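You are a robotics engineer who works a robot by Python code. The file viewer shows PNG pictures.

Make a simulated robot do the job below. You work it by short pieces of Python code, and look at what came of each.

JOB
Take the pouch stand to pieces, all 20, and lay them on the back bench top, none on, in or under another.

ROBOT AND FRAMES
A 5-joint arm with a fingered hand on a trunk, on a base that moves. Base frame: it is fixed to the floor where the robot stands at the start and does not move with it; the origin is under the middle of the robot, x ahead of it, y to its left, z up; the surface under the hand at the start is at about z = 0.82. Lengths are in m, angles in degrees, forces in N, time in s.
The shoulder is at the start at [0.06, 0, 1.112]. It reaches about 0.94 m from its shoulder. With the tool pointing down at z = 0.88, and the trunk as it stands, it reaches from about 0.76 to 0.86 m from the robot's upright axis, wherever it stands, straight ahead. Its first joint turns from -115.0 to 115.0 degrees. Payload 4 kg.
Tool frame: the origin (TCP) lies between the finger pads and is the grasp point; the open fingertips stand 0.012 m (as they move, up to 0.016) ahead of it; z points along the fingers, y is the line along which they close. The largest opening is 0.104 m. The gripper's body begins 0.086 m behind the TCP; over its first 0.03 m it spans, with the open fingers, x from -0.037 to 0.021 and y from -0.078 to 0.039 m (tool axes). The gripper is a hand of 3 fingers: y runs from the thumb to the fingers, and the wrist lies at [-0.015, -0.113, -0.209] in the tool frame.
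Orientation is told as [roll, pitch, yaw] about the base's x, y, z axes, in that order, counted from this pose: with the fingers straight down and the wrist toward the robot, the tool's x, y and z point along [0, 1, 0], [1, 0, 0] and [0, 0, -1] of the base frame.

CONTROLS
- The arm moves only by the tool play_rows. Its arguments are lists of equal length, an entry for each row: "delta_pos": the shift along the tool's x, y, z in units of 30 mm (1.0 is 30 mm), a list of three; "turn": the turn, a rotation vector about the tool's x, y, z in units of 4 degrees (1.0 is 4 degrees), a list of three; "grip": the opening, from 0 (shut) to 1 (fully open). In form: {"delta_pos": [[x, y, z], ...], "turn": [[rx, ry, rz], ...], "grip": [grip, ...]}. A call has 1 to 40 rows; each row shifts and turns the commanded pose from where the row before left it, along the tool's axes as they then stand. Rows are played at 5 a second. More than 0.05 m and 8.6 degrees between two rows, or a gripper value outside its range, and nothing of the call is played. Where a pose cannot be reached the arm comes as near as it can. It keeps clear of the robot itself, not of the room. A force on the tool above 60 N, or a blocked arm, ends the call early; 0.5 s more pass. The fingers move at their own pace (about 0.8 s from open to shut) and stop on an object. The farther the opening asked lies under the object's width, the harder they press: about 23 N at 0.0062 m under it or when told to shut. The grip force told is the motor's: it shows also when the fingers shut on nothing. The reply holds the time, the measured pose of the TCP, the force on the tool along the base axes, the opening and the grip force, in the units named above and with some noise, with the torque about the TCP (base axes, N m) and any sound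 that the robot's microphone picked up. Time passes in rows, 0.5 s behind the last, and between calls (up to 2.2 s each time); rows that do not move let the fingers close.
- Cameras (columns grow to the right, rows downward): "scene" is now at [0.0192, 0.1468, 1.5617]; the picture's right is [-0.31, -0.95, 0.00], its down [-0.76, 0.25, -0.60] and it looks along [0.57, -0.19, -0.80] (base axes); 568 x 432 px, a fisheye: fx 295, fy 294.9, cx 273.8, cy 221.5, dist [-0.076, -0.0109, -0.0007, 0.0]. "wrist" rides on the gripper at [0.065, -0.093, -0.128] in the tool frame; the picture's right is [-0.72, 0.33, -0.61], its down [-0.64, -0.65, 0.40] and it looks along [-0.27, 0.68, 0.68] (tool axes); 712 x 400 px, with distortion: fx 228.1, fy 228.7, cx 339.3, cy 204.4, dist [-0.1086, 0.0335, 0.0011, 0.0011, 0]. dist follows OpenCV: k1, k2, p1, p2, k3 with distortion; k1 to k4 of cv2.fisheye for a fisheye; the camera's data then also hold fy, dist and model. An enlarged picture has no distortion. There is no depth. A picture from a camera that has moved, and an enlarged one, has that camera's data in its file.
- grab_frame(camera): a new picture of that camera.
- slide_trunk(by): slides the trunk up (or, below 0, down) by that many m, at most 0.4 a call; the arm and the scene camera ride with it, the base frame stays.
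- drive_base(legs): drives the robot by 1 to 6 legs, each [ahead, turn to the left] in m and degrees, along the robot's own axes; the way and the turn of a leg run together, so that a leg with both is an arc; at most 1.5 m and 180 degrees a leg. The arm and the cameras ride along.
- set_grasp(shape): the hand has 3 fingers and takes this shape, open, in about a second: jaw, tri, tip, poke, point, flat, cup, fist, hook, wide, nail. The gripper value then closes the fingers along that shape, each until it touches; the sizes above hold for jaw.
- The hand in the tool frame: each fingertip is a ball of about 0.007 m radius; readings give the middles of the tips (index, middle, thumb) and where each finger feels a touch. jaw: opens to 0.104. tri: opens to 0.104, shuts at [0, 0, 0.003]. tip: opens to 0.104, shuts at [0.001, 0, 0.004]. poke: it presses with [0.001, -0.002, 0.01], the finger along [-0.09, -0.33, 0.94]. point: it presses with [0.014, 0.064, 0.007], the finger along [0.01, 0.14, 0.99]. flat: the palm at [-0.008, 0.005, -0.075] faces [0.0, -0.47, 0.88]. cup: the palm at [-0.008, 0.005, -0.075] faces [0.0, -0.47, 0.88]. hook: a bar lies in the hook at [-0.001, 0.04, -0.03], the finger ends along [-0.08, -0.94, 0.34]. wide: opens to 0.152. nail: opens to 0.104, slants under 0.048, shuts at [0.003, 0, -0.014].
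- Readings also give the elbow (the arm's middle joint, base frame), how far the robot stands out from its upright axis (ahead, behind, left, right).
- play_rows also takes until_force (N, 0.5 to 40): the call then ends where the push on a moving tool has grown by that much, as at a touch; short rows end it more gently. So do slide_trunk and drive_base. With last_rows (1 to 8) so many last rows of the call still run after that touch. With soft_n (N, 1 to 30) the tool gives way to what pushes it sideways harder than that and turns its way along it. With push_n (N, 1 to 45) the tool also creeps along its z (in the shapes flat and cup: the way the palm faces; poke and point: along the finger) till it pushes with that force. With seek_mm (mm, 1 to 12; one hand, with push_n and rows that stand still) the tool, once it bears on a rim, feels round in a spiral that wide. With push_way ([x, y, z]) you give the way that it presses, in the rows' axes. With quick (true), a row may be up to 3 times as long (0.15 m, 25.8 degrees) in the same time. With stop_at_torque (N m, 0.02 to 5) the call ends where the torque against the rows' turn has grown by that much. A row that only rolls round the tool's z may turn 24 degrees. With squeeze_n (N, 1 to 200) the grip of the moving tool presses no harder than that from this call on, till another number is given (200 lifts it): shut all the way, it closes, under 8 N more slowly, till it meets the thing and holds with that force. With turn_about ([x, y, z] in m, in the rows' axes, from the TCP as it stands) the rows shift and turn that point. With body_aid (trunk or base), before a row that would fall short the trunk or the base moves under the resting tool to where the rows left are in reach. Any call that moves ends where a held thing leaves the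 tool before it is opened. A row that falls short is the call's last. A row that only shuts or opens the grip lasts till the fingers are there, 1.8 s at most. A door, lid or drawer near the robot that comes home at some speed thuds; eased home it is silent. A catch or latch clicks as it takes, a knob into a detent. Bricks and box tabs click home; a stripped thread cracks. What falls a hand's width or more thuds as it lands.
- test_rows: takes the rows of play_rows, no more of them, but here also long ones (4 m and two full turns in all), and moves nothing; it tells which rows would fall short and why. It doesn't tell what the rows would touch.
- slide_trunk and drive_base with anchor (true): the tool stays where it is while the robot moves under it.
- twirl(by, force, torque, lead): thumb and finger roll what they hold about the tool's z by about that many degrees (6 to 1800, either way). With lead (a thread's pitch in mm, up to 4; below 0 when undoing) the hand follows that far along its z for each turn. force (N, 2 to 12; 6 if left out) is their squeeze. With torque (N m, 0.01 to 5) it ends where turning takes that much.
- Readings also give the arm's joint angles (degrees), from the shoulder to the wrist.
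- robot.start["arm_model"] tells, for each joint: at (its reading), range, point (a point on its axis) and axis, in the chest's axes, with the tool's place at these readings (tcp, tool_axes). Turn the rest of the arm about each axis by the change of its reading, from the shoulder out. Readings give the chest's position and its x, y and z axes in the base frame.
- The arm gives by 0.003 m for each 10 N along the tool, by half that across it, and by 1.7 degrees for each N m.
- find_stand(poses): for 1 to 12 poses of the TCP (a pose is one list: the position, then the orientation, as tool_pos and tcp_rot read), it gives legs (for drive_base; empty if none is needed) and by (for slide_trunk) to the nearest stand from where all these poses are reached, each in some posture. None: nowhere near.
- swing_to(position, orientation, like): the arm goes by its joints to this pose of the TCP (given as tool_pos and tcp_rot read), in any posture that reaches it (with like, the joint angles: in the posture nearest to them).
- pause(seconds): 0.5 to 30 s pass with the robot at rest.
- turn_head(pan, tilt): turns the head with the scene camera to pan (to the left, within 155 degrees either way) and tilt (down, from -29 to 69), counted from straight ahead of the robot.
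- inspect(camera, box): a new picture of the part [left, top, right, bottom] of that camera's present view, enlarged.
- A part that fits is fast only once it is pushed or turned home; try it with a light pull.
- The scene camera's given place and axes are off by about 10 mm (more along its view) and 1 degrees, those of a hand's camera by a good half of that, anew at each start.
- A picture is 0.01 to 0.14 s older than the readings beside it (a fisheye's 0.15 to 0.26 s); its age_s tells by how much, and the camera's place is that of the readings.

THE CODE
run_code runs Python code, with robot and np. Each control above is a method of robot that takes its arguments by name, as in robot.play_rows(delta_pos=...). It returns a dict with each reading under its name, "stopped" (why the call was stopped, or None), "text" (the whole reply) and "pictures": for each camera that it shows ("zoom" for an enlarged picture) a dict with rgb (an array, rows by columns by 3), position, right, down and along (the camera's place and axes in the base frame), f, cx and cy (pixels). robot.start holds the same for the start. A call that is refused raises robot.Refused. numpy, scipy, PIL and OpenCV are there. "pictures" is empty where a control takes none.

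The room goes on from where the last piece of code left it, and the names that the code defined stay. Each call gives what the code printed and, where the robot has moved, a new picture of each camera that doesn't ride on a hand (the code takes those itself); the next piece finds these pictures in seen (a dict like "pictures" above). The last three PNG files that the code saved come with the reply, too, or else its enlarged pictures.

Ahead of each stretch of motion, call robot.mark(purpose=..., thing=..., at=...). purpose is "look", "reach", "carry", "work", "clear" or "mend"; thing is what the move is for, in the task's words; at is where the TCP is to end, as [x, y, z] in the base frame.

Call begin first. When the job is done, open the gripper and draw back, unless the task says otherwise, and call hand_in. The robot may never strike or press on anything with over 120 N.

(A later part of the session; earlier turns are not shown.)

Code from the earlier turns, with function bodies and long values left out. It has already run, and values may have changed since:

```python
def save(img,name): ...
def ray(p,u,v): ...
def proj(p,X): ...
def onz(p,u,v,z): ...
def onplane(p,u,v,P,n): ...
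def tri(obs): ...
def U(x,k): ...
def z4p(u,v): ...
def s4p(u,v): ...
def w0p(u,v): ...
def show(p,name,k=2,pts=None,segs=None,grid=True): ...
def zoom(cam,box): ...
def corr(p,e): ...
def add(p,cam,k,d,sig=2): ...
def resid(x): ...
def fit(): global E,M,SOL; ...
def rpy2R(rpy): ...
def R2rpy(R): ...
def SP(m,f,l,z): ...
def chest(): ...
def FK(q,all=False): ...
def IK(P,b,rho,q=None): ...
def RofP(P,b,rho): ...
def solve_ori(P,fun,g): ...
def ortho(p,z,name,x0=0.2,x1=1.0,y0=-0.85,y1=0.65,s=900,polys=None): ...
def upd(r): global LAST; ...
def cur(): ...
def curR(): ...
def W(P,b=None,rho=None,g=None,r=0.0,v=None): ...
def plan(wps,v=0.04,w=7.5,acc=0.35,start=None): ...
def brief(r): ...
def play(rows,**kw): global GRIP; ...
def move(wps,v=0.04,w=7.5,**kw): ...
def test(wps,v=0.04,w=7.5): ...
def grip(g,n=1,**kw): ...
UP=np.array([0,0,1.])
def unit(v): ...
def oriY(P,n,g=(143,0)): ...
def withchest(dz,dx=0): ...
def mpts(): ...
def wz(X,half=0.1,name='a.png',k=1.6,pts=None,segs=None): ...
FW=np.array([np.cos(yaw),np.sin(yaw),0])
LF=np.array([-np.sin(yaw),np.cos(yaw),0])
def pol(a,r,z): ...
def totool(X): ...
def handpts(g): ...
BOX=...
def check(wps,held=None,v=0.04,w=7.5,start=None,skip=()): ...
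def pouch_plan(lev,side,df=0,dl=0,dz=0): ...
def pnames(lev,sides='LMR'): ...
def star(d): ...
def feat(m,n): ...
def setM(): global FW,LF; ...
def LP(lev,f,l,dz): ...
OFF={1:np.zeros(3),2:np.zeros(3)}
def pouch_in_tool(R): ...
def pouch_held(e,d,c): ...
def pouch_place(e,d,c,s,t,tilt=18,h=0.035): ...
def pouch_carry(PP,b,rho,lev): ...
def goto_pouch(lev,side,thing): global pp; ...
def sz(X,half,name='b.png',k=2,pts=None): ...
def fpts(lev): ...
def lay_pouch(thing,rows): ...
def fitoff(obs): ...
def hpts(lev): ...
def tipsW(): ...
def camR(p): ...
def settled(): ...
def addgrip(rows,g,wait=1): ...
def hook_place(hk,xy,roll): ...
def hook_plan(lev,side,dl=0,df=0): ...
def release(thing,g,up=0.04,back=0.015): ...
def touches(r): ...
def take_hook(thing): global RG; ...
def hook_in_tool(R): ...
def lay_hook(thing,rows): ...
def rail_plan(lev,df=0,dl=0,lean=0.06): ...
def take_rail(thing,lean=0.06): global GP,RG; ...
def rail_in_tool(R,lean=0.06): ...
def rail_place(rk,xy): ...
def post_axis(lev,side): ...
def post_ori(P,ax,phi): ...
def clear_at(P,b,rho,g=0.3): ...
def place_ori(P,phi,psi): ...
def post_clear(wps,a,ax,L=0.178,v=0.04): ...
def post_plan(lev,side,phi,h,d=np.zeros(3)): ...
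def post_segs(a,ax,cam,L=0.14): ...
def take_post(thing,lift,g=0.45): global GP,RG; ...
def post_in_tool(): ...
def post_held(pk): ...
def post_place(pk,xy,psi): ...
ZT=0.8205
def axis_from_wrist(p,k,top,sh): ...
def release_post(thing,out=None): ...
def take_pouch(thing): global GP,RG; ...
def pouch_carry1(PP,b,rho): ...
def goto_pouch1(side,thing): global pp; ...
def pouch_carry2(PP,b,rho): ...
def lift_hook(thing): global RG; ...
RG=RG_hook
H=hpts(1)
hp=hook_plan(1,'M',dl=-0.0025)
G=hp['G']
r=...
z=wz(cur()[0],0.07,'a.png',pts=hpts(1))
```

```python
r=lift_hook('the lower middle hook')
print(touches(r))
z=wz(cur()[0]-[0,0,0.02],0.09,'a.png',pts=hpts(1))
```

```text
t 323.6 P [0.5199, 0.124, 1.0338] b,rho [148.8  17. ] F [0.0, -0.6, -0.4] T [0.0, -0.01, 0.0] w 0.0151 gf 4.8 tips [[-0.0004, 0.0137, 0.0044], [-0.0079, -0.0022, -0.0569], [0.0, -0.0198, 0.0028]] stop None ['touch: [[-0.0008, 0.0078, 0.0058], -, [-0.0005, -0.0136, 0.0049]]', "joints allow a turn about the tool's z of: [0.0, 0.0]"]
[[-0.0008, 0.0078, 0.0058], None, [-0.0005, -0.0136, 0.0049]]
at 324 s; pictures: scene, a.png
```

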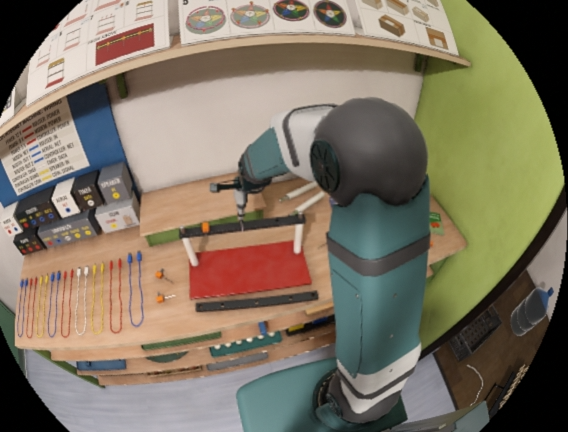

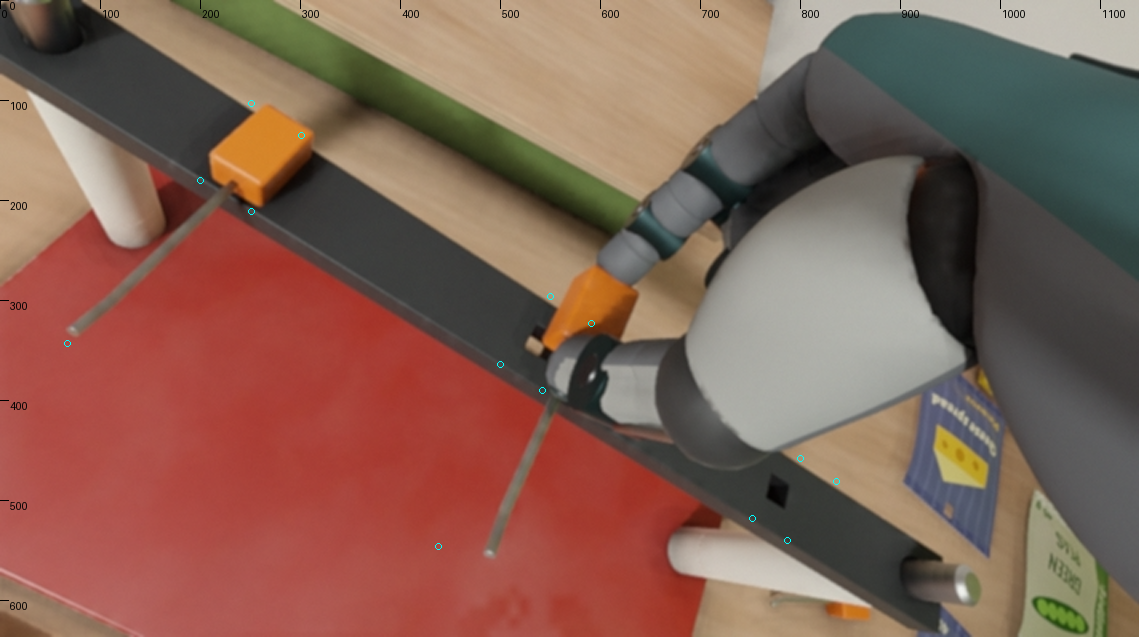

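```python
hk=hook_in_tool(RG); print(handpts(0.3).round(3))
PP,b,rho=hook_place(hk,(0.578,0.428),-52)
P0=cur()[0]
wps=[W(P0+[0.0,0.02,0.03],r=0.02,v=0.025),W([0.535,0.30,1.075],145,5,r=0.08,v=0.05),W([0.555,0.44,1.03],136,-28,r=0.06,v=0.05),W(PP+[0,0.004,0.05],b,rho,r=0.03,v=0.05),W(PP+0.006*UP,b,rho,v=0.02)]
rows=check(wps,hk[4],v=0.05); print(robot.test_rows(**rows)['text'][:200])
R=RofP(PP,b,rho); print((PP+handpts(0.4)[:,:3]@R.T).round(3))
```

```text
[[ 0.006  0.023  0.004  0.007]
 [ 0.007  0.029 -0.012  0.008]
 [ 0.008  0.032 -0.036  0.009]
 [ 0.009  0.028 -0.083  0.012]
 [-0.011  0.023  0.004  0.007]
 [-0.012  0.029 -0.012  0.008]
 [-0.014  0.032 -0.036  0.009]
 [-0.016  0.028 -0.083  0.012]
 [ 0.    -0.024  0.003  0.007]
 [ 0.    -0.031 -0.02   0.009]
 [ 0.    -0.041 -0.055  0.014]
 [-0.008 -0.045 -0.1    0.03 ]
 [-0.008  0.005 -0.1    0.03 ]
 [-0.015 -0.06  -0.14   0.048]
 [-0.015 -0.113 -0.209  0.06 ]
 [ 0.065 -0.093 -0.128  0.028]
 [ 0.075 -0.11  -0.15   0.025]]
place [0.578  0.428  0.8446] 128.50337143841196 -61.12154925565729 hook low -0.024121421289471902 hand low -0.015656347938936922 rod to [0.5834 0.3668 0.8366] peg [0.6039 0.4223 0.8268]
18 rows [-39.  18.  83. -16. -61.] [-11.  61. 113.  22.  17.] {'hand-table': (0.016, 18), 'hand-riser': (0.038, 17), 'hand-rods': (0.025, 0), 'hand-postL1': (0.022, 18), 'hand-rail1': (0.03, 0), 'hand-rail1L': (0.015, 0), 'arm-rods': (0.047, 18), 'arm-postL1': (0.016, 18), 'arm-rail1L': (0.011, 18), 'held-table': (0.006, 18), 'held-riser': (0.031, 18), 'held-rods': (0.005, 0), 'held-postL1': (0.022, 6), 'held-rail1': (0.012, 0), 'held-rail1L': (-0.003, 0)}
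every row is in reach
fingertips at the last pose, as now bent (base frame): [[0.581, 0.44, 0.847], [0.544, 0.433, 0.898], [0.577, 0.407, 0.85]]
[[0.58  0.455 0.836]
 [0.569 0.463 0.846]
 [0.552 0.468 0.863]
 [0.519 0.467 0.897]
 [0.592 0.455 0.847]
 [0.583 0.462 0.859]
 [0.568 0.467 0.878]
 [0.537 0.466 0.914]
 [0.576 0.399 0.845]
 [0.56  0.395 0.862]
 [0.536 0.393 0.888]
 [0.511 0.397 0.926]
 [0.517 0.446 0.922]
 [0.487 0.387 0.961]
 [0.434 0.344 1.015]
 [0.433 0.356 0.9  ]
 [0.409 0.343 0.91 ]]
at 324 s; pictures: scene
```

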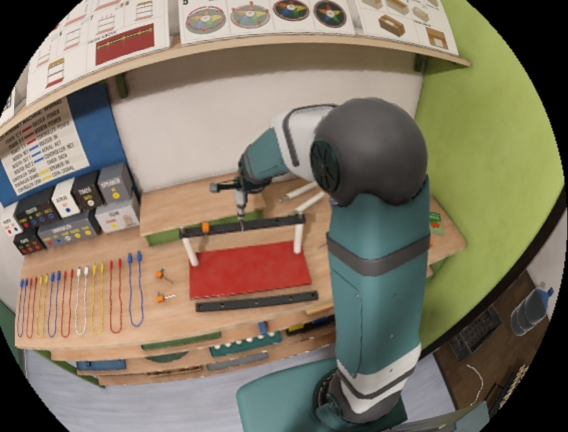

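```python
PP,b,rho=hook_place(hk,(0.337,0.412),-52)
P0=cur()[0]
wps=[W(P0+[-0.008,0.012,0.027],r=0.02,v=0.025),W([0.45,0.26,1.06],146,-2,r=0.08,v=0.05),W(PP+[0.02,-0.015,0.09],b+3,rho+8,r=0.05,v=0.05),W(PP+0.006*UP,b,rho,v=0.025)]
rows=check(wps,hk[4],v=0.05); print(robot.test_rows(**rows)['text'][:200])
```

```text
place [0.337  0.412  0.8446] 128.50443524625706 -61.1228697186751 hook low -0.024121421232554376 hand low -0.01565634790796481 rod to [0.3579 0.3543 0.8366] peg [0.3635 0.4131 0.8268]
19 rows [-53.  15. 113. -42. -61.] [-11.  46. 126.  19.  17.] {'hand-table': (0.016, 19), 'hand-rods': (0.025, 0), 'hand-rail1': (0.03, 0), 'hand-rail1L': (0.015, 0), 'held-table': (0.006, 19), 'held-rods': (0.005, 0), 'held-base': (0.045, 19), 'held-rail1': (0.012, 0), 'held-rail1L': (-0.003, 0)}
every row is in reach
fingertips at the last pose, as now bent (base frame): [[0.337, 0.424, 0.847], [0.303, 0.408, 0.898], [0.341, 0.391, 0.851]]
at 324 s; pictures: scene
```

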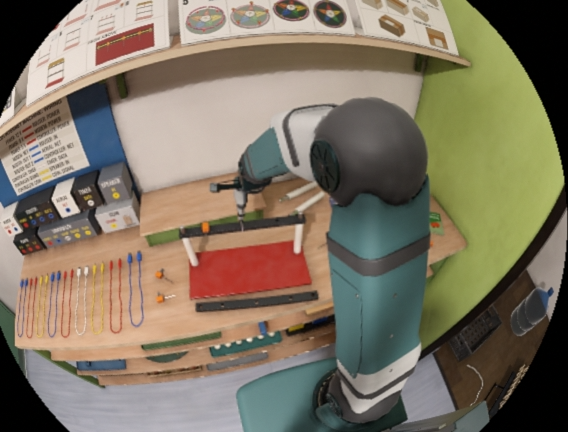

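```python
z=lay_hook('the lower middle hook',rows)
```

```text
t 327.9 P [0.3347, 0.4117, 0.8511] b,rho [128.5 -60.9] F [1.3, 1.1, -0.4] T [0.0, 0.03, -0.03] w 0.014 gf 5.2 tips [[-0.0004, 0.0137, 0.0044], [-0.0079, -0.0022, -0.0569], [-0.0009, -0.0191, 0.0032]] stop None ['touch: [[-0.0003, 0.0081, 0.0044], -, [0.0008, -0.0138, 0.0066]]', "joints allow a turn about the tool's z of: [0.0, 0.0]"]
t 329.4 P [0.337, 0.4116, 0.8426] b,rho [128.6 -61. ] F [0.0, 0.2, -0.1] T [-0.01, 0.02, -0.05] w 0.014 gf 4.6 tips [[-0.0004, 0.0137, 0.0044], [-0.0079, -0.0022, -0.0569], [-0.0014, -0.019, 0.0032]] stop None ['touch: [[-0.0006, 0.0081, 0.0051], -, [-0.0026, -0.0142, 0.006]]', "joints allow a turn about the tool's z of: [0.0, 0.0]"]
t 332.1 P [0.3283, 0.4099, 0.8926] b,rho [128.6 -61.3] F [0.6, 1.1, -0.3] T [-0.02, 0.01, 0.03] w 0.0395 gf 0.0 tips [[-0.0001, 0.0286, 0.0043], [-0.0078, -0.0034, -0.0472], [-0.0001, -0.0296, 0.0035]] stop None ["joints allow a turn about the tool's z of: [0.0, 0.0]"]
at 332 s; pictures: scene, c.png
```

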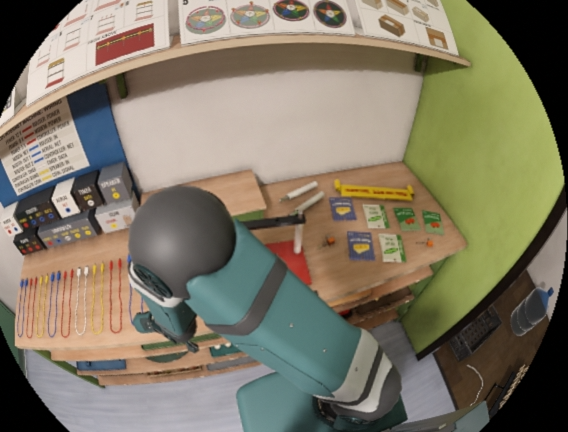

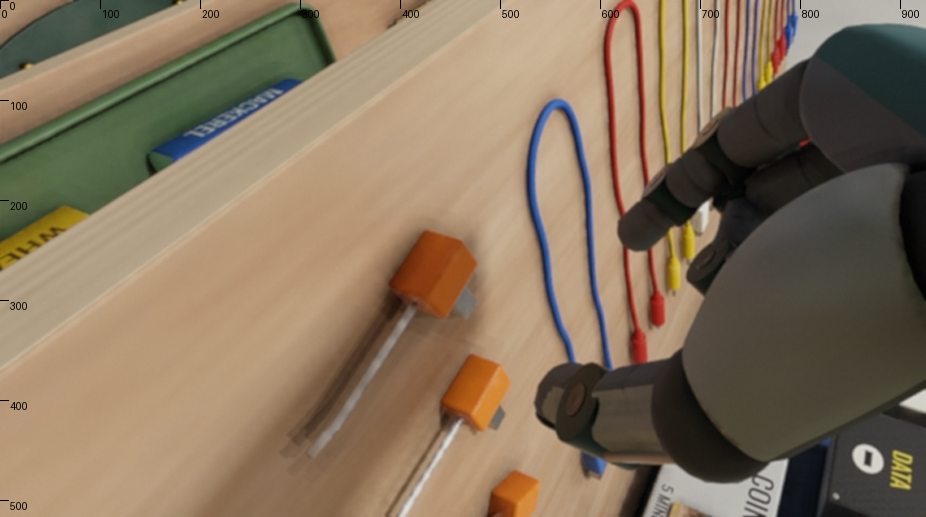

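```python
OFF[1]=OFF[1]+0.002*FW
hp=hook_plan(1,'L',dl=-0.0035)
P0=cur()[0]
wps=[W(P0+[0.025,-0.02,0.10],132,-45,r=0.06,v=0.05),W(hp['A'][0]+[-0.04,0.02,0.035],hp['A'][1],hp['A'][2]-8,g=0.33,r=0.04,v=0.05),W(*hp['A'],g=0.33,v=0.02)]
rows=check(wps,v=0.05); print(hp['G'])
robot.mark(purpose='reach',thing='the lower left hook',at=list(hp['G'][0]))
r=play(rows)
z=corr(wz(hp['G'][0],0.07,'a.png',pts=hpts(1)),E[1])
```

```text
19 rows [-54.  16. 108. -38. -61.] [-20.  38. 129.  17.  29.] {'hand-rods': (0.027, 19), 'hand-postL1': (0.033, 13), 'hand-rail1L': (0.016, 19)}
(array([0.5266, 0.2219, 1.0033]), np.float64(146.78177558043905), np.float64(28.54228828342884))
t 336.4 P [0.5255, 0.2241, 1.0351] b,rho [146.9  28.5] F [-0.5, 0.0, -0.6] T [0.02, -0.01, 0.0] w 0.0326 gf 0.1 tips [[0.0004, 0.0248, 0.0042], [-0.0078, -0.0034, -0.0472], [0.0009, -0.0256, 0.0024]] stop None ["joints allow a turn about the tool's z of: [0.0, 0.0]"]
at 336 s; pictures: scene, a.png
```

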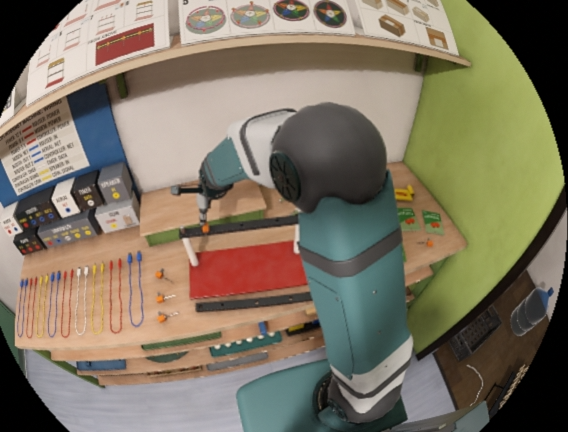

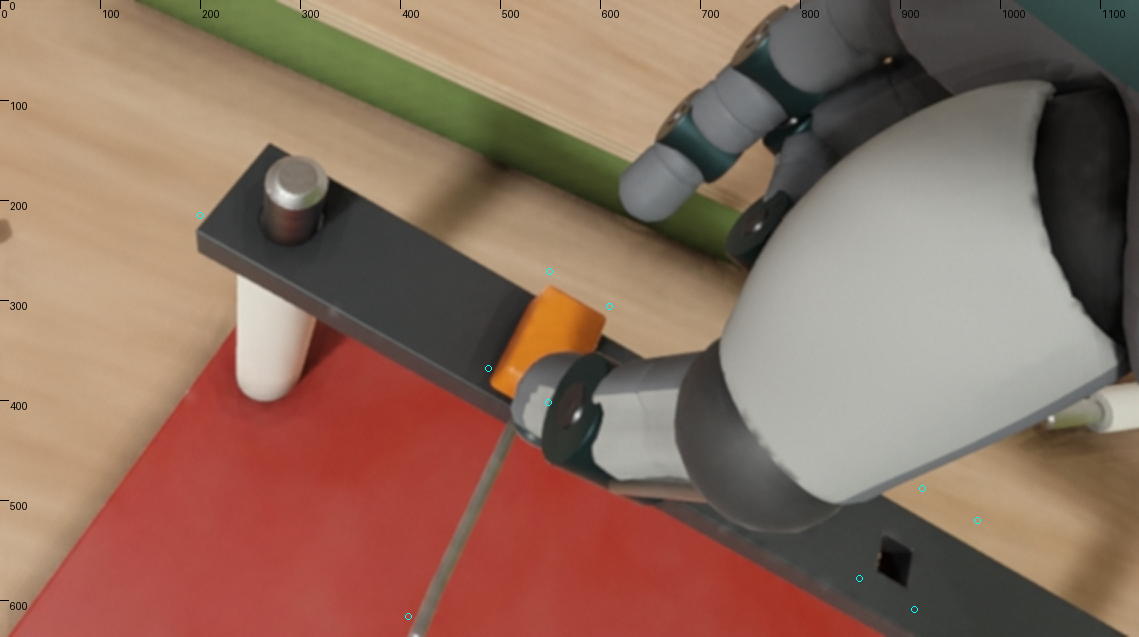

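```python
H=hpts(1)
for i,(u,v) in {0:(490,384),6:(550,285),7:(607,318),12:(413,637),15:(197,231)}.items():
    X=onz(z,U(u,1.6),U(v,1.6),H[i][2]); print(i,((X-H[i])@np.array([FW,LF]).T).round(4))
```

```text
0 [-0.0028 -0.0018]
6 [-0.0025 -0.0015]
7 [-0.0026 -0.0006]
12 [-0.0025 -0.0024]
15 [-0.0031 -0.0016]
at 336 s; pictures: none, as the robot has not moved
```

```python
OFF[1]=OFF[1]-0.0027*FW
hp=hook_plan(1,'L',dl=-0.0035,df=-0.0015)
G=hp['G']
r=move([W(G[0]+0.004*UP,G[1],G[2],g=0.33)],v=0.014)
if not r['stopped']:
    r=move([W(G[0]-0.002*UP,G[1],G[2])],v=0.003,until_force=1.2)
    P=cur()[0]; print('contact dz',P[2]-G[0][2])
    rows=plan([W(P+0.0015*UP)],v=0.003)[0]
    r=play(addgrip(rows,0.0,1),squeeze_n=5); print(touches(r))
z=wz(cur()[0],0.07,'a.png',pts=hpts(1))
```

```text
t 337.6 P [0.5233, 0.2217, 1.0066] b,rho [146.8  29.1] F [-1.0, -0.3, 0.3] T [-0.02, -0.01, 0.02] w 0.0326 gf 0.0 tips [[0.0004, 0.0248, 0.0042], [-0.0078, -0.0034, -0.0472], [0.0009, -0.0256, 0.0024]] stop None ["joints allow a turn about the tool's z of: [0.0, 0.0]"]
t 339.0 P [0.5229, 0.2224, 1.0033] b,rho [146.7  28.6] F [-0.3, 0.6, 0.0] T [0.01, -0.01, -0.02] w 0.0341 gf 0.0 tips [[0.0004, 0.0248, 0.0042], [-0.0078, -0.0034, -0.0472], [-0.0001, -0.025, 0.0027]] stop stopped in row 4: the force on the tool changed by as much as was asked; the commanded pose now lies on the row's line, as far along as the tool got ["joints allow a turn about the tool's z of: [0.0, 0.0]", "stopped in row 4: the force on the tool changed by as much as was asked; the commanded pose now lies on the row's line, as far along as the tool got"]
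contact dz -4.4080354918429876e-05
t 340.9 P [0.5212, 0.2219, 1.0041] b,rho [146.7  28.6] F [-0.2, -0.1, 1.1] T [0.01, 0.01, 0.02] w 0.017 gf 4.8 tips [[-0.0006, 0.0156, 0.004], [-0.0087, -0.0033, -0.0514], [0.0001, -0.0181, 0.0024]] stop None ['mean force: [-0.31, 0.22, 0.53]', 'touch: [[0.0, 0.0105, 0.0046], -, [0.0, -0.012, 0.0052]]', "joints allow a turn about the tool's z of: [0.0, 0.0]"]
[[0.0, 0.0105, 0.0046], None, [0.0, -0.012, 0.0052]]
at 341 s; pictures: scene, a.png
```

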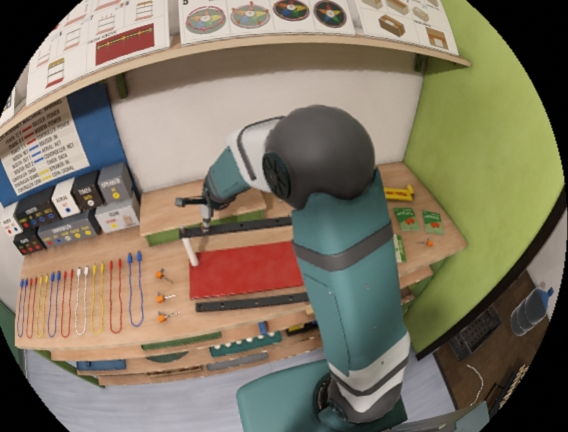

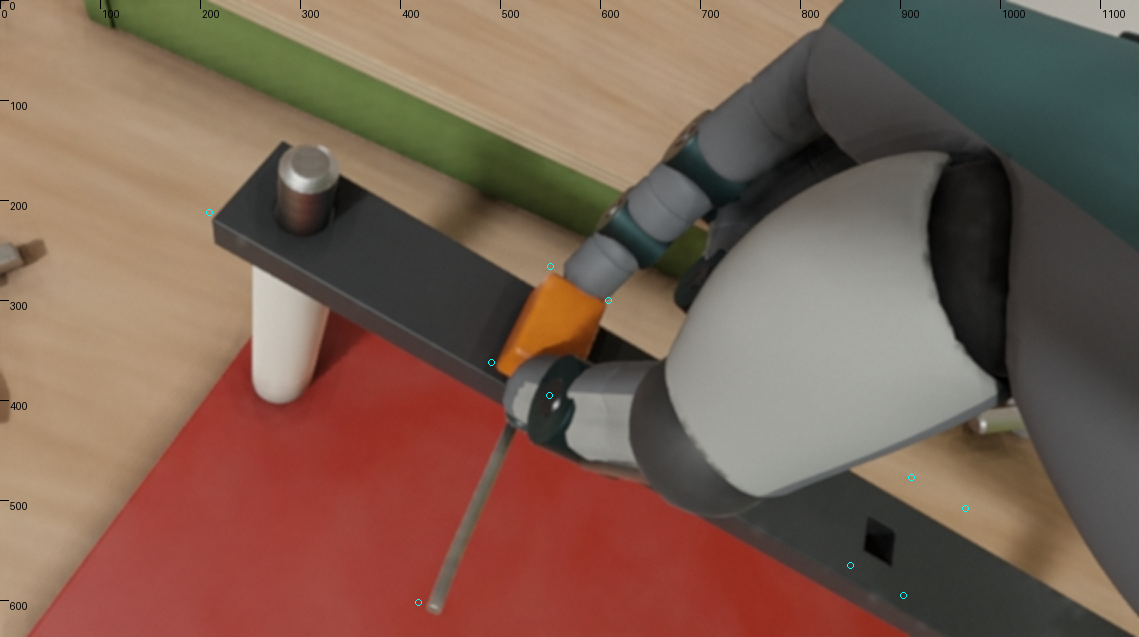

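```python
r=lift_hook('the lower left hook')
z=wz(cur()[0]-[0,0,0.02],0.09,'a.png',pts=hpts(1))
del BOX['rods']; BOX['rail1L']=([0.497,0.0,0.974],[0.547,0.305,0.99]); BOX['postL1']=([0.512,0.275,0.82],[0.545,0.302,1.013])
hk=hook_in_tool(RG)
PP,b,rho=hook_place(hk,(0.58,0.43),-52)
P0=cur()[0]
wps=[W(P0+[0.0,0.012,0.03],r=0.02,v=0.025),W([0.538,0.33,1.075],146,8,r=0.06,v=0.05),W([0.555,0.44,1.02],138,-28,r=0.06,v=0.05),W(PP+[0,0.004,0.05],b,rho,r=0.03,v=0.05),W(PP+0.006*UP,b,rho,v=0.02)]
rows=check(wps,hk[4],v=0.05)
R=RofP(PP,b,rho); print((PP+handpts(0.4)[:,:3]@R.T).round(3))
```

```text
t 343.0 P [0.522, 0.2216, 1.0349] b,rho [146.7  28.6] F [0.1, 0.7, 0.2] T [-0.03, -0.01, 0.03] w 0.0182 gf 5.0 tips [[-0.0006, 0.0156, 0.004], [-0.0082, -0.0034, -0.0565], [0.0001, -0.0181, 0.0024]] stop None ['touch: [[0.0001, 0.0101, 0.0059], -, [0.0001, -0.0123, 0.0036]]', "joints allow a turn about the tool's z of: [0.0, 0.0]"]
place [0.58   0.43   0.8446] 132.97654492438534 -54.92789605784609 hook low -0.024121402843667615 hand low -0.015466474273319371 rod to [0.5811 0.3686 0.8366] peg [0.6054 0.4225 0.8268]
18 rows [-39.  22.  79.  -7. -55.] [-20.  62. 109.  24.  29.] {'hand-table': (0.016, 18), 'hand-riser': (0.036, 18), 'hand-postL1': (0.024, 18), 'hand-rail1L': (0.021, 18), 'arm-postL1': (0.019, 18), 'arm-rail1L': (0.016, 18), 'held-table': (0.006, 18), 'held-riser': (0.029, 18), 'held-postL1': (0.024, 3), 'held-rail1L': (0.013, 0)}
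[[0.583 0.457 0.836]
 [0.574 0.465 0.848]
 [0.56  0.471 0.866]
 [0.53  0.473 0.903]
 [0.596 0.455 0.846]
 [0.589 0.463 0.859]
 [0.577 0.469 0.879]
 [0.55  0.47  0.919]
 [0.576 0.401 0.844]
 [0.562 0.399 0.863]
 [0.54  0.397 0.892]
 [0.52  0.402 0.933]
 [0.529 0.451 0.929]
 [0.5   0.394 0.97 ]
 [0.45  0.354 1.029]
 [0.437 0.368 0.915]
 [0.413 0.356 0.928]]
at 343 s; pictures: scene, a.png
```

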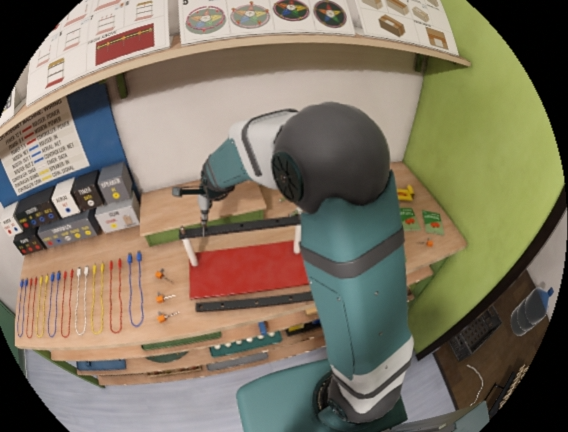

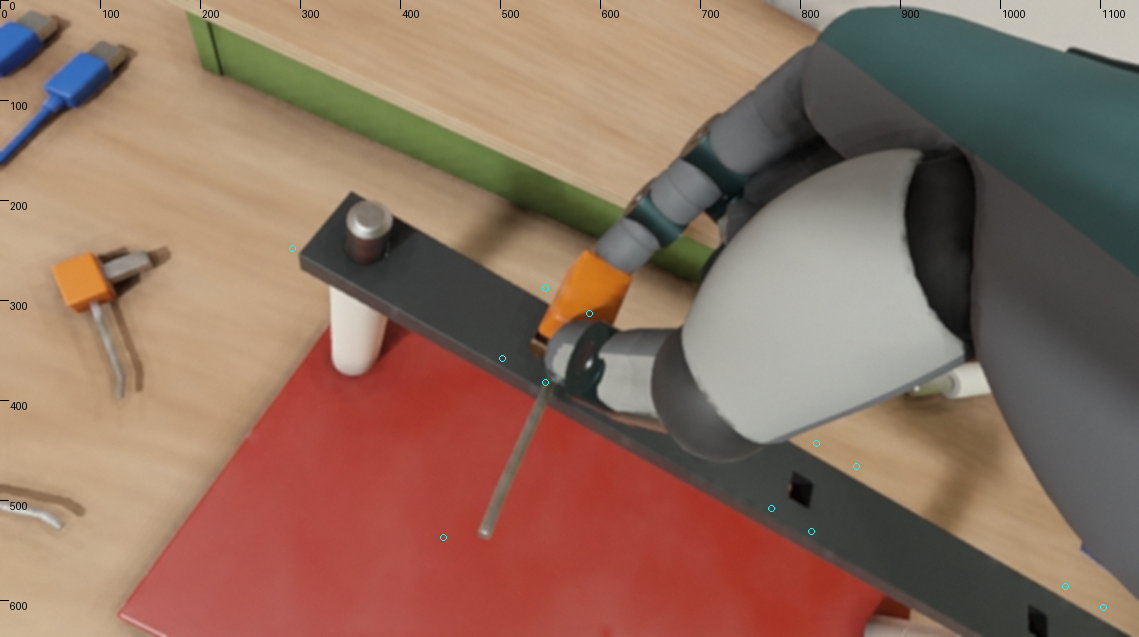

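```python
z=lay_hook('the lower left hook',rows)
```

```text
t 347.2 P [0.5788, 0.4312, 0.8499] b,rho [132.9 -55. ] F [-0.1, 0.3, -0.4] T [0.04, 0.01, 0.01] w 0.0182 gf 4.9 tips [[-0.0006, 0.0156, 0.004], [-0.0082, -0.0034, -0.0565], [0.0014, -0.0186, 0.003]] stop None ['touch: [[0.0, 0.0098, 0.0055], -, [0.0002, -0.0121, 0.0049]]', "joints allow a turn about the tool's z of: [0.0, 0.0]"]
t 348.5 P [0.5811, 0.4308, 0.8452] b,rho [132.9 -55.1] F [-0.2, -0.3, 0.9] T [-0.01, 0.03, 0.0] w 0.0183 gf 4.2 tips [[0.0009, 0.0149, 0.004], [-0.0082, -0.0034, -0.0565], [0.0005, -0.0184, 0.0024]] stop None ['touch: [[-0.0002, 0.0095, 0.0047], -, [0.0, -0.0119, 0.0041]]', "joints allow a turn about the tool's z of: [0.0, 0.0]"]
t 351.1 P [0.5736, 0.4325, 0.896] b,rho [133.  -54.7] F [-0.1, 0.4, 0.0] T [-0.04, 0.03, 0.0] w 0.0415 gf 0.0 tips [[-0.0007, 0.0281, 0.0041], [-0.0091, -0.0035, -0.0475], [0.0011, -0.0286, 0.0032]] stop None ["joints allow a turn about the tool's z of: [0.0, 0.0]"]
at 351 s; pictures: scene, c.png
```

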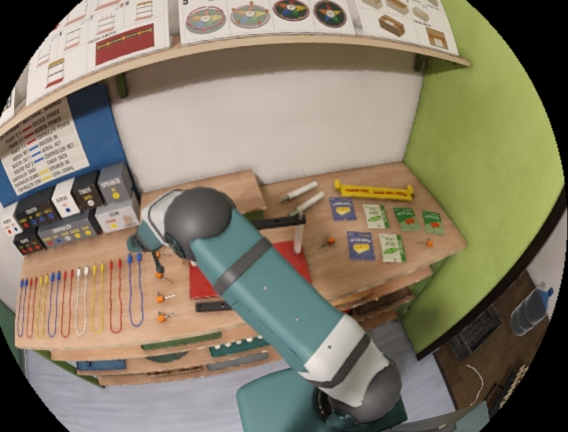

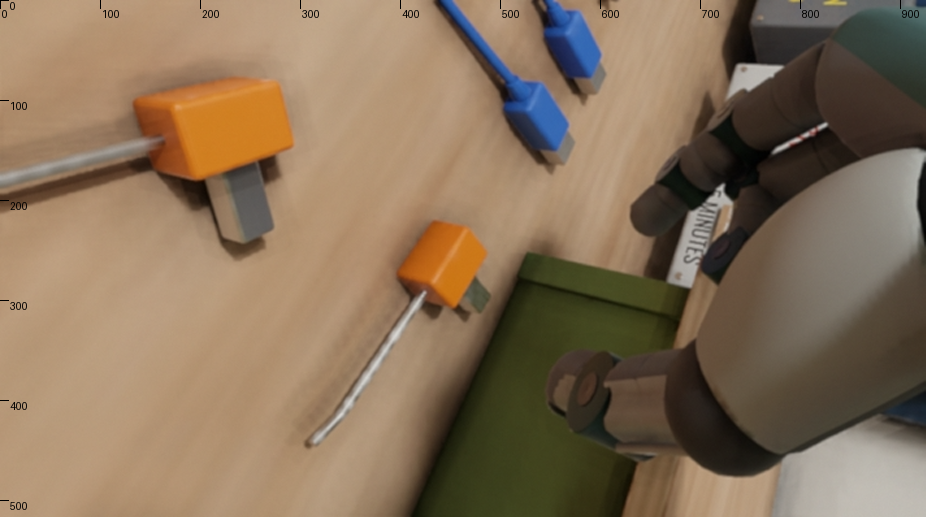

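```python
for n,(u,v,h) in dict(rodtip=(311,442,0.005),block=(440,258,0.014),peg=(483,303,0.003),foot1=(524,258,0),foot2=(415,515,0)).items(): print(n,onz(z,U(u,1.3),U(v,1.3),ZT+h).round(3))
w=corr(robot.grab_frame(camera='wrist')['pictures']['wrist'],E[1]); show(w,'a.png',k=1.6)
rp=rail_plan(1,lean=0.02,df=-0.001); print(rp)
```

```text
rodtip [0.579 0.372 0.826]
block [0.576 0.43  0.834]
peg [0.62  0.433 0.824]
foot1 [0.635 0.46  0.82 ]
foot2 [0.647 0.363 0.82 ]
{'A': (array([0.5185, 0.1243, 1.0271]), np.float64(140.57481902339265), np.float64(17.09095369624548)), 'G': (array([0.5185, 0.1243, 0.9876]), np.float64(140.57468161148248), np.float64(17.09184993820731))}
at 351 s; pictures: a.png
```

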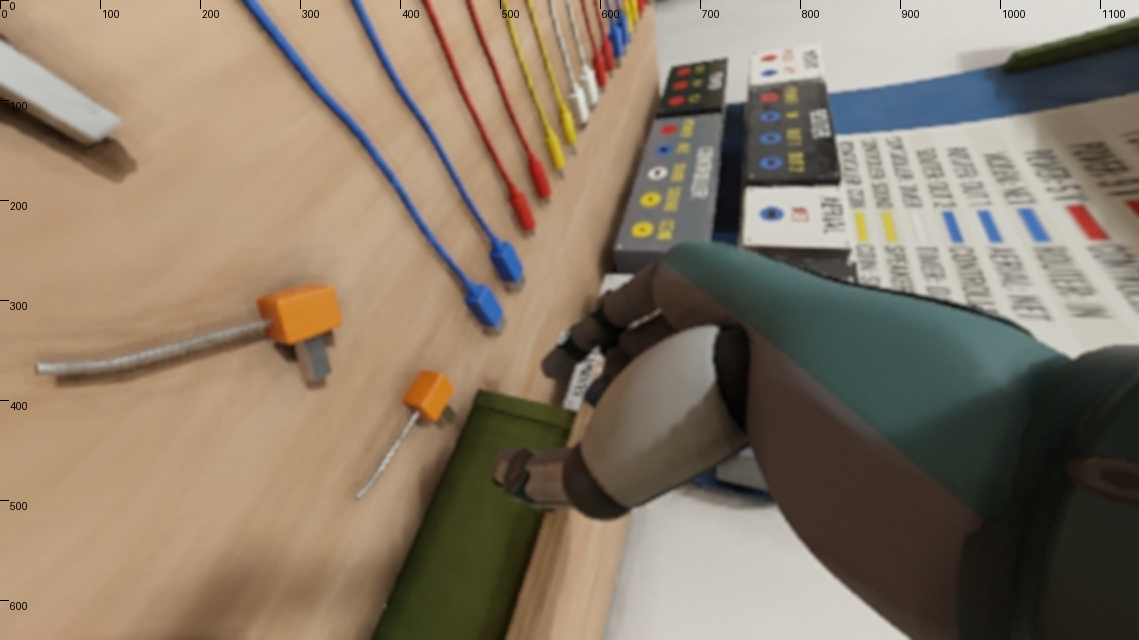

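```python
P0=cur()[0]
wps=[W(P0+[-0.005,-0.005,0.13],135,-35,r=0.06,v=0.05),W([0.535,0.28,1.08],139,-5,r=0.06,v=0.05),W(rp['A'][0]+[0,0.03,0.025],rp['A'][1],rp['A'][2],r=0.03,v=0.05),W(*rp['A'],v=0.025)]
rows=check(wps,v=0.05)
robot.mark(purpose='reach',thing='the lower rail',at=list(rp['G'][0]))
r=play(rows)
if not r['stopped']:
    r=upd(robot.set_grasp(shape='jaw')); GRIP=1.0; brief(r)
RC=np.array([LP(1,f,l,0) for f in(-.014,.014) for l in(-.18,-.1,0,.1,.18)])
z=corr(wz(rp['G'][0],0.11,'a.png',pts=RC),E[1])
```

```text
16 rows [-39.  17.  82.  -5. -55.] [-11.  56. 120.  13.  17.] {'hand-riser': (0.038, 0), 'hand-postL1': (0.037, 7), 'hand-rail1': (0.027, 16), 'hand-rail1L': (0.025, 16), 'arm-postL1': (0.044, 0)}
t 354.8 P [0.5212, 0.1257, 1.0271] b,rho [140.3  16.9] F [-0.1, -0.2, -0.7] T [0.02, -0.01, 0.03] w 0.0415 gf 0.1 tips [[-0.0007, 0.0281, 0.0041], [-0.0091, -0.0035, -0.0475], [0.0011, -0.0286, 0.0032]] stop None ["joints allow a turn about the tool's z of: [0.0, 0.0]"]
t 355.7 P [0.5207, 0.1254, 1.0279] b,rho [140.5  16.9] F [-0.6, 0.0, 0.4] T [0.02, 0.0, 0.01] w 0.0957 gf 0.1 tips [[0.0057, 0.0572, 0.0035], [-0.0109, 0.0536, 0.004], [0.0008, -0.058, 0.0022]] stop None []
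at 356 s; pictures: scene, a.png
```

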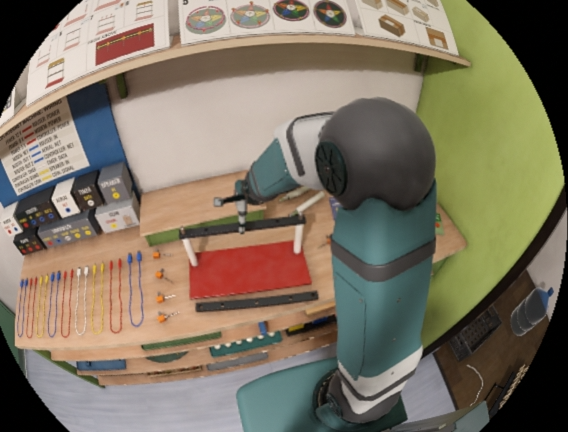

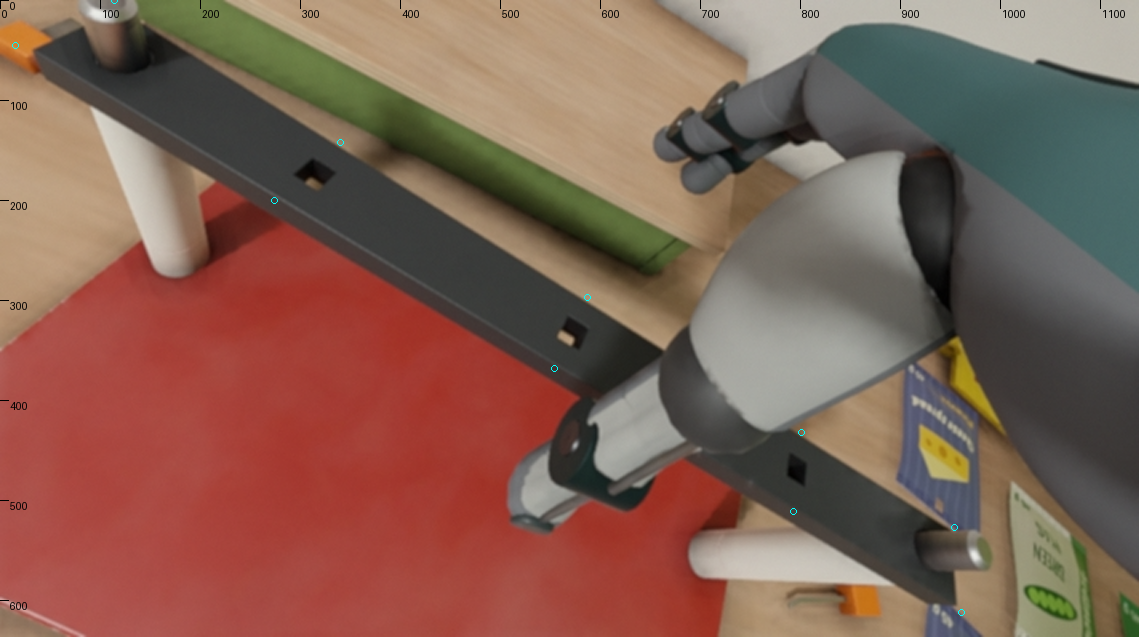

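```python
rp=rail_plan(1,lean=0.02,df=0.0)
ok=take_rail('the lower rail',0.02); print(ok)
z=corr(wz(cur()[0]-[0,0,0.03],0.17,'a.png'),E[1])
```

```text
t 359.0 P [0.5191, 0.1221, 0.9866] b,rho [140.5  16.8] F [0.5, 0.1, 1.3] T [0.01, 0.02, -0.01] w 0.0225 gf 14.1 tips [[0.0068, 0.0156, 0.003], [-0.0107, 0.0158, 0.0043], [0.0002, -0.0209, 0.0024]] stop None ['mean force: [-0.02, 0.07, 0.07]', 'touch: [[0.0066, 0.0115, 0.004], [-0.0108, 0.0107, 0.004], [-0.0004, -0.0148, 0.0023]]', "joints allow a turn about the tool's z of: [0.0, 0.0]"]
t 361.9 P [0.5161, 0.1217, 1.0339] b,rho [140.5  16.7] F [-0.7, -0.2, -2.2] T [-0.02, 0.02, -0.02] w 0.0199 gf 14.0 tips [[0.006, 0.015, 0.0039], [-0.0111, 0.0166, 0.0027], [-0.0004, -0.0201, 0.0024]] stop None ['touch: [[0.0061, 0.0111, 0.0042], [-0.0107, 0.0107, 0.0031], [-0.0004, -0.0144, 0.0026]]', "joints allow a turn about the tool's z of: [0.0, 0.0]"]
True
at 362 s; pictures: scene, a.png
```

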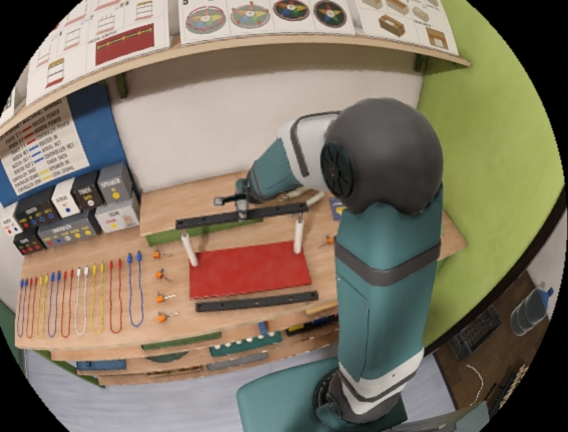

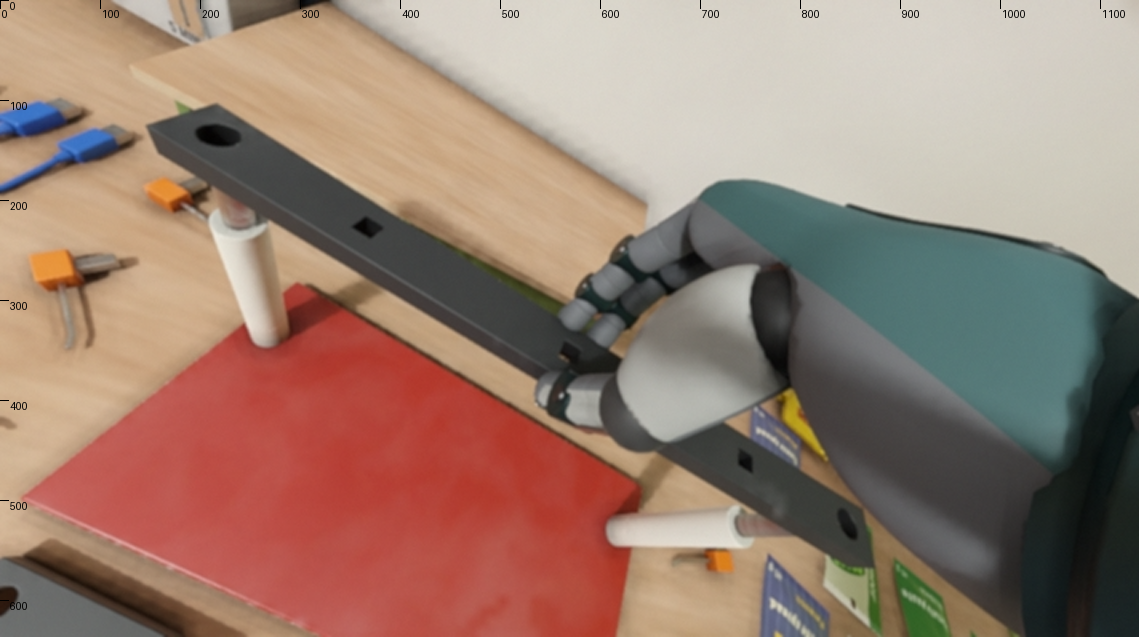

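```python
rk=rail_in_tool(RG,0.02); f,l,u,c,pts=rk
P,R=cur()[0],curR()
top=np.array([P+R@(c+a*f+b_*l+0.0068*u) for a in(-.014,.014) for b_ in(-.18,0,.18)])
show(z,'a.png',k=1.6,pts=top)
sz(P,0.25,'b.png',k=1.5,pts=top)
for k_ in('rail1','rail1L','pinR'): BOX.pop(k_,None)
BOX['postR1']=([0.497,-0.055,0.82],[0.527,-0.029,1.013])
BOX['riser']=([0.642,0.2,0.8],[0.9,0.49,0.9]); BOX['riserR']=([0.652,0.015,0.8],[0.9,0.2,0.9])
BOX['base']=([0.385,-0.065,0.8],[0.578,0.32,0.83])
PP,b,rho=rail_place(rk,(0.606,0.165))
wps=[W(P+[0.03,0.012,0.008],r=0.02,v=0.03),W([PP[0]-0.005,PP[1]-0.005,1.01],b,rho,r=0.04,v=0.04),W(PP+0.014*UP,b,rho,v=0.03)]
rows=check(wps,pts,v=0.04)
```

```text
place [0.608  0.1653 0.8332] 141.56896590635353 17.21973846425143 ends [0.6087 0.345  0.8273] [ 0.6033 -0.015   0.8273]
10 rows [-13.  17.  97.  -7.  17.] [-11.  52. 120.   8.  17.] {'hand-table': (0.014, 10), 'hand-riser': (0.027, 10), 'hand-base': (0.019, 10), 'hand-postL1': (0.039, 10), 'hand-riserR': (0.011, 10), 'held-table': (0.014, 10), 'held-riser': (0.019, 10), 'held-base': (0.012, 10), 'held-postL1': (0.008, 0), 'held-postR1': (0.009, 0), 'held-riserR': (0.032, 10)}
at 362 s; pictures: a.png, b.png
```

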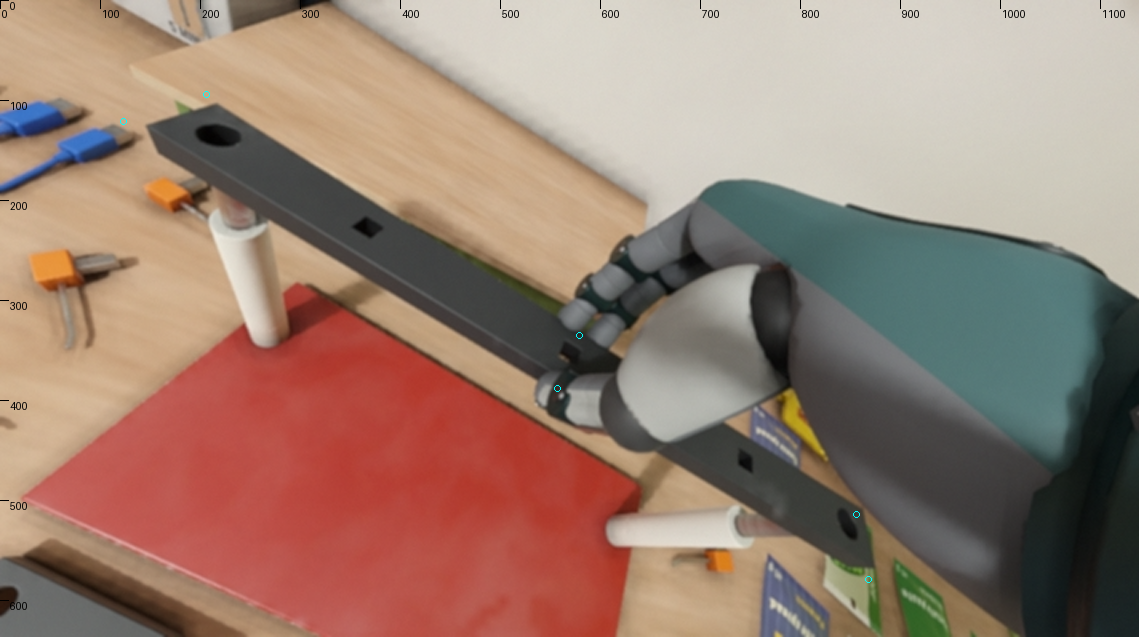

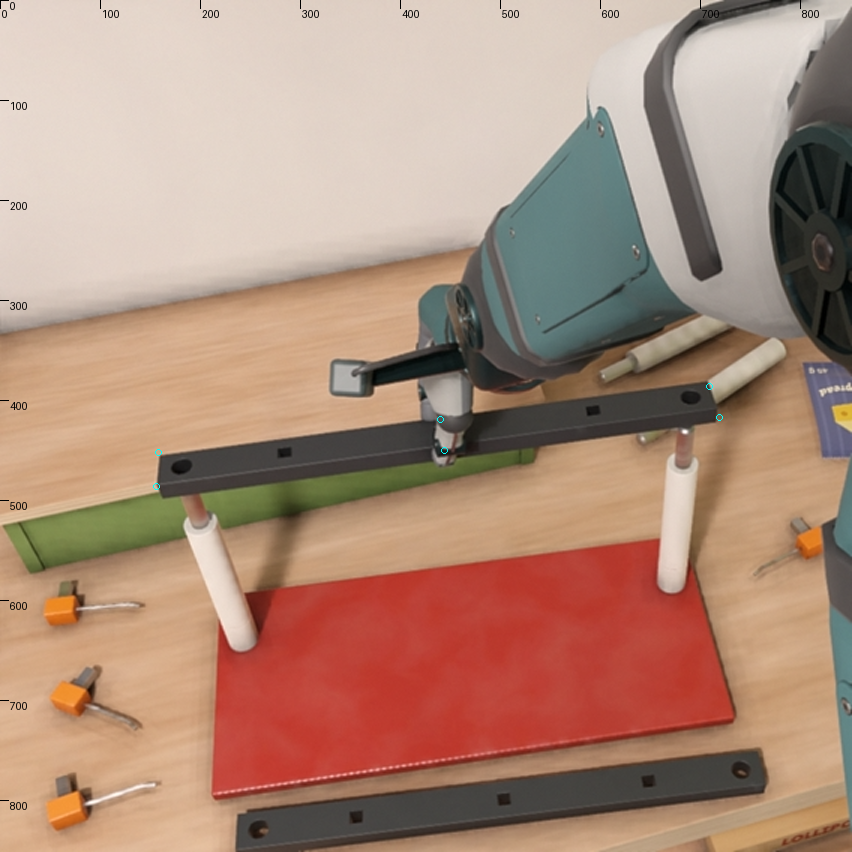

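```python
zs=sz(P,0.25,'b.png',k=1.5)
for n,(u_,v_,h) in dict(baseL=(250,593,0.829),baseR=(658,541,0.829),risL=(5,524,0.90),risM=(150,495,0.90),foot1=(32,572,ZT),foot2=(400,497,ZT),foot3=(530,463,ZT),rod=(143,605,0.826)).items(): print(n,onz(zs,U(u_,1.5),U(v_,1.5),h).round(3))
for n,(u_,v_,h) in dict(baseL=(300,283,0.829),baseR=(640,483,0.829),risL=(131,68,0.90),risM=(480,262,0.90)).items(): print('w',n,onz(z,U(u_,1.6),U(v_,1.6),h).round(3))
R=RofP(PP,b,rho); print((PP+handpts(0.36)[:,:3]@R.T).round(3)[:13])
```

```text
baseL [0.572 0.284 0.829]
baseR [ 0.555 -0.043  0.829]
risL [0.62  0.449 0.9  ]
risM [0.627 0.343 0.9  ]
foot1 [0.637 0.457 0.82 ]
foot2 [0.653 0.157 0.82 ]
foot3 [0.668 0.042 0.82 ]
rod [0.58  0.367 0.826]
w baseL [0.572 0.305 0.829]
w baseR [ 0.557 -0.061  0.829]
w risL [0.625 0.475 0.9  ]
w risM [0.637 0.186 0.9  ]
[[0.634 0.172 0.83 ]
 [0.639 0.169 0.846]
 [0.642 0.166 0.87 ]
 [0.636 0.159 0.917]
 [0.634 0.155 0.827]
 [0.639 0.151 0.843]
 [0.642 0.144 0.866]
 [0.635 0.133 0.912]
 [0.581 0.166 0.83 ]
 [0.574 0.162 0.853]
 [0.565 0.156 0.887]
 [0.562 0.14  0.93 ]
 [0.612 0.139 0.93 ]]
at 362 s; pictures: b.png
```

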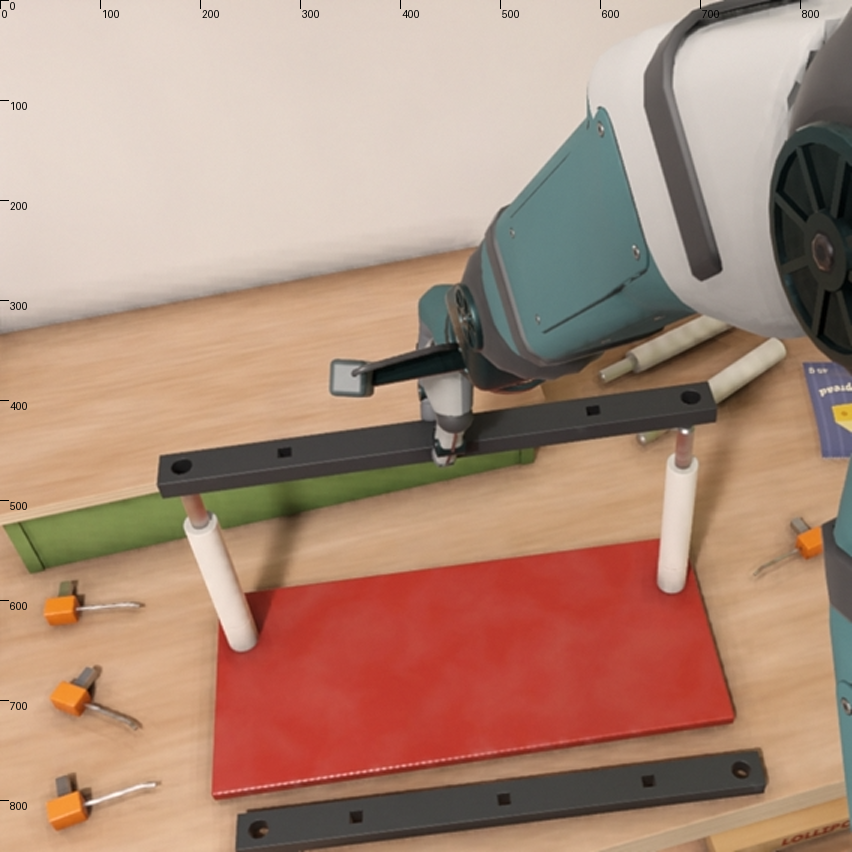

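```python
za=sz([0.63,0.46,0.89],0.07,'b.png',k=1.2)
zb=corr(wz([0.63,0.46,0.89],0.06,'a.png',k=1.2),E[1])
```

```text
at 362 s; pictures: b.png, a.png
```

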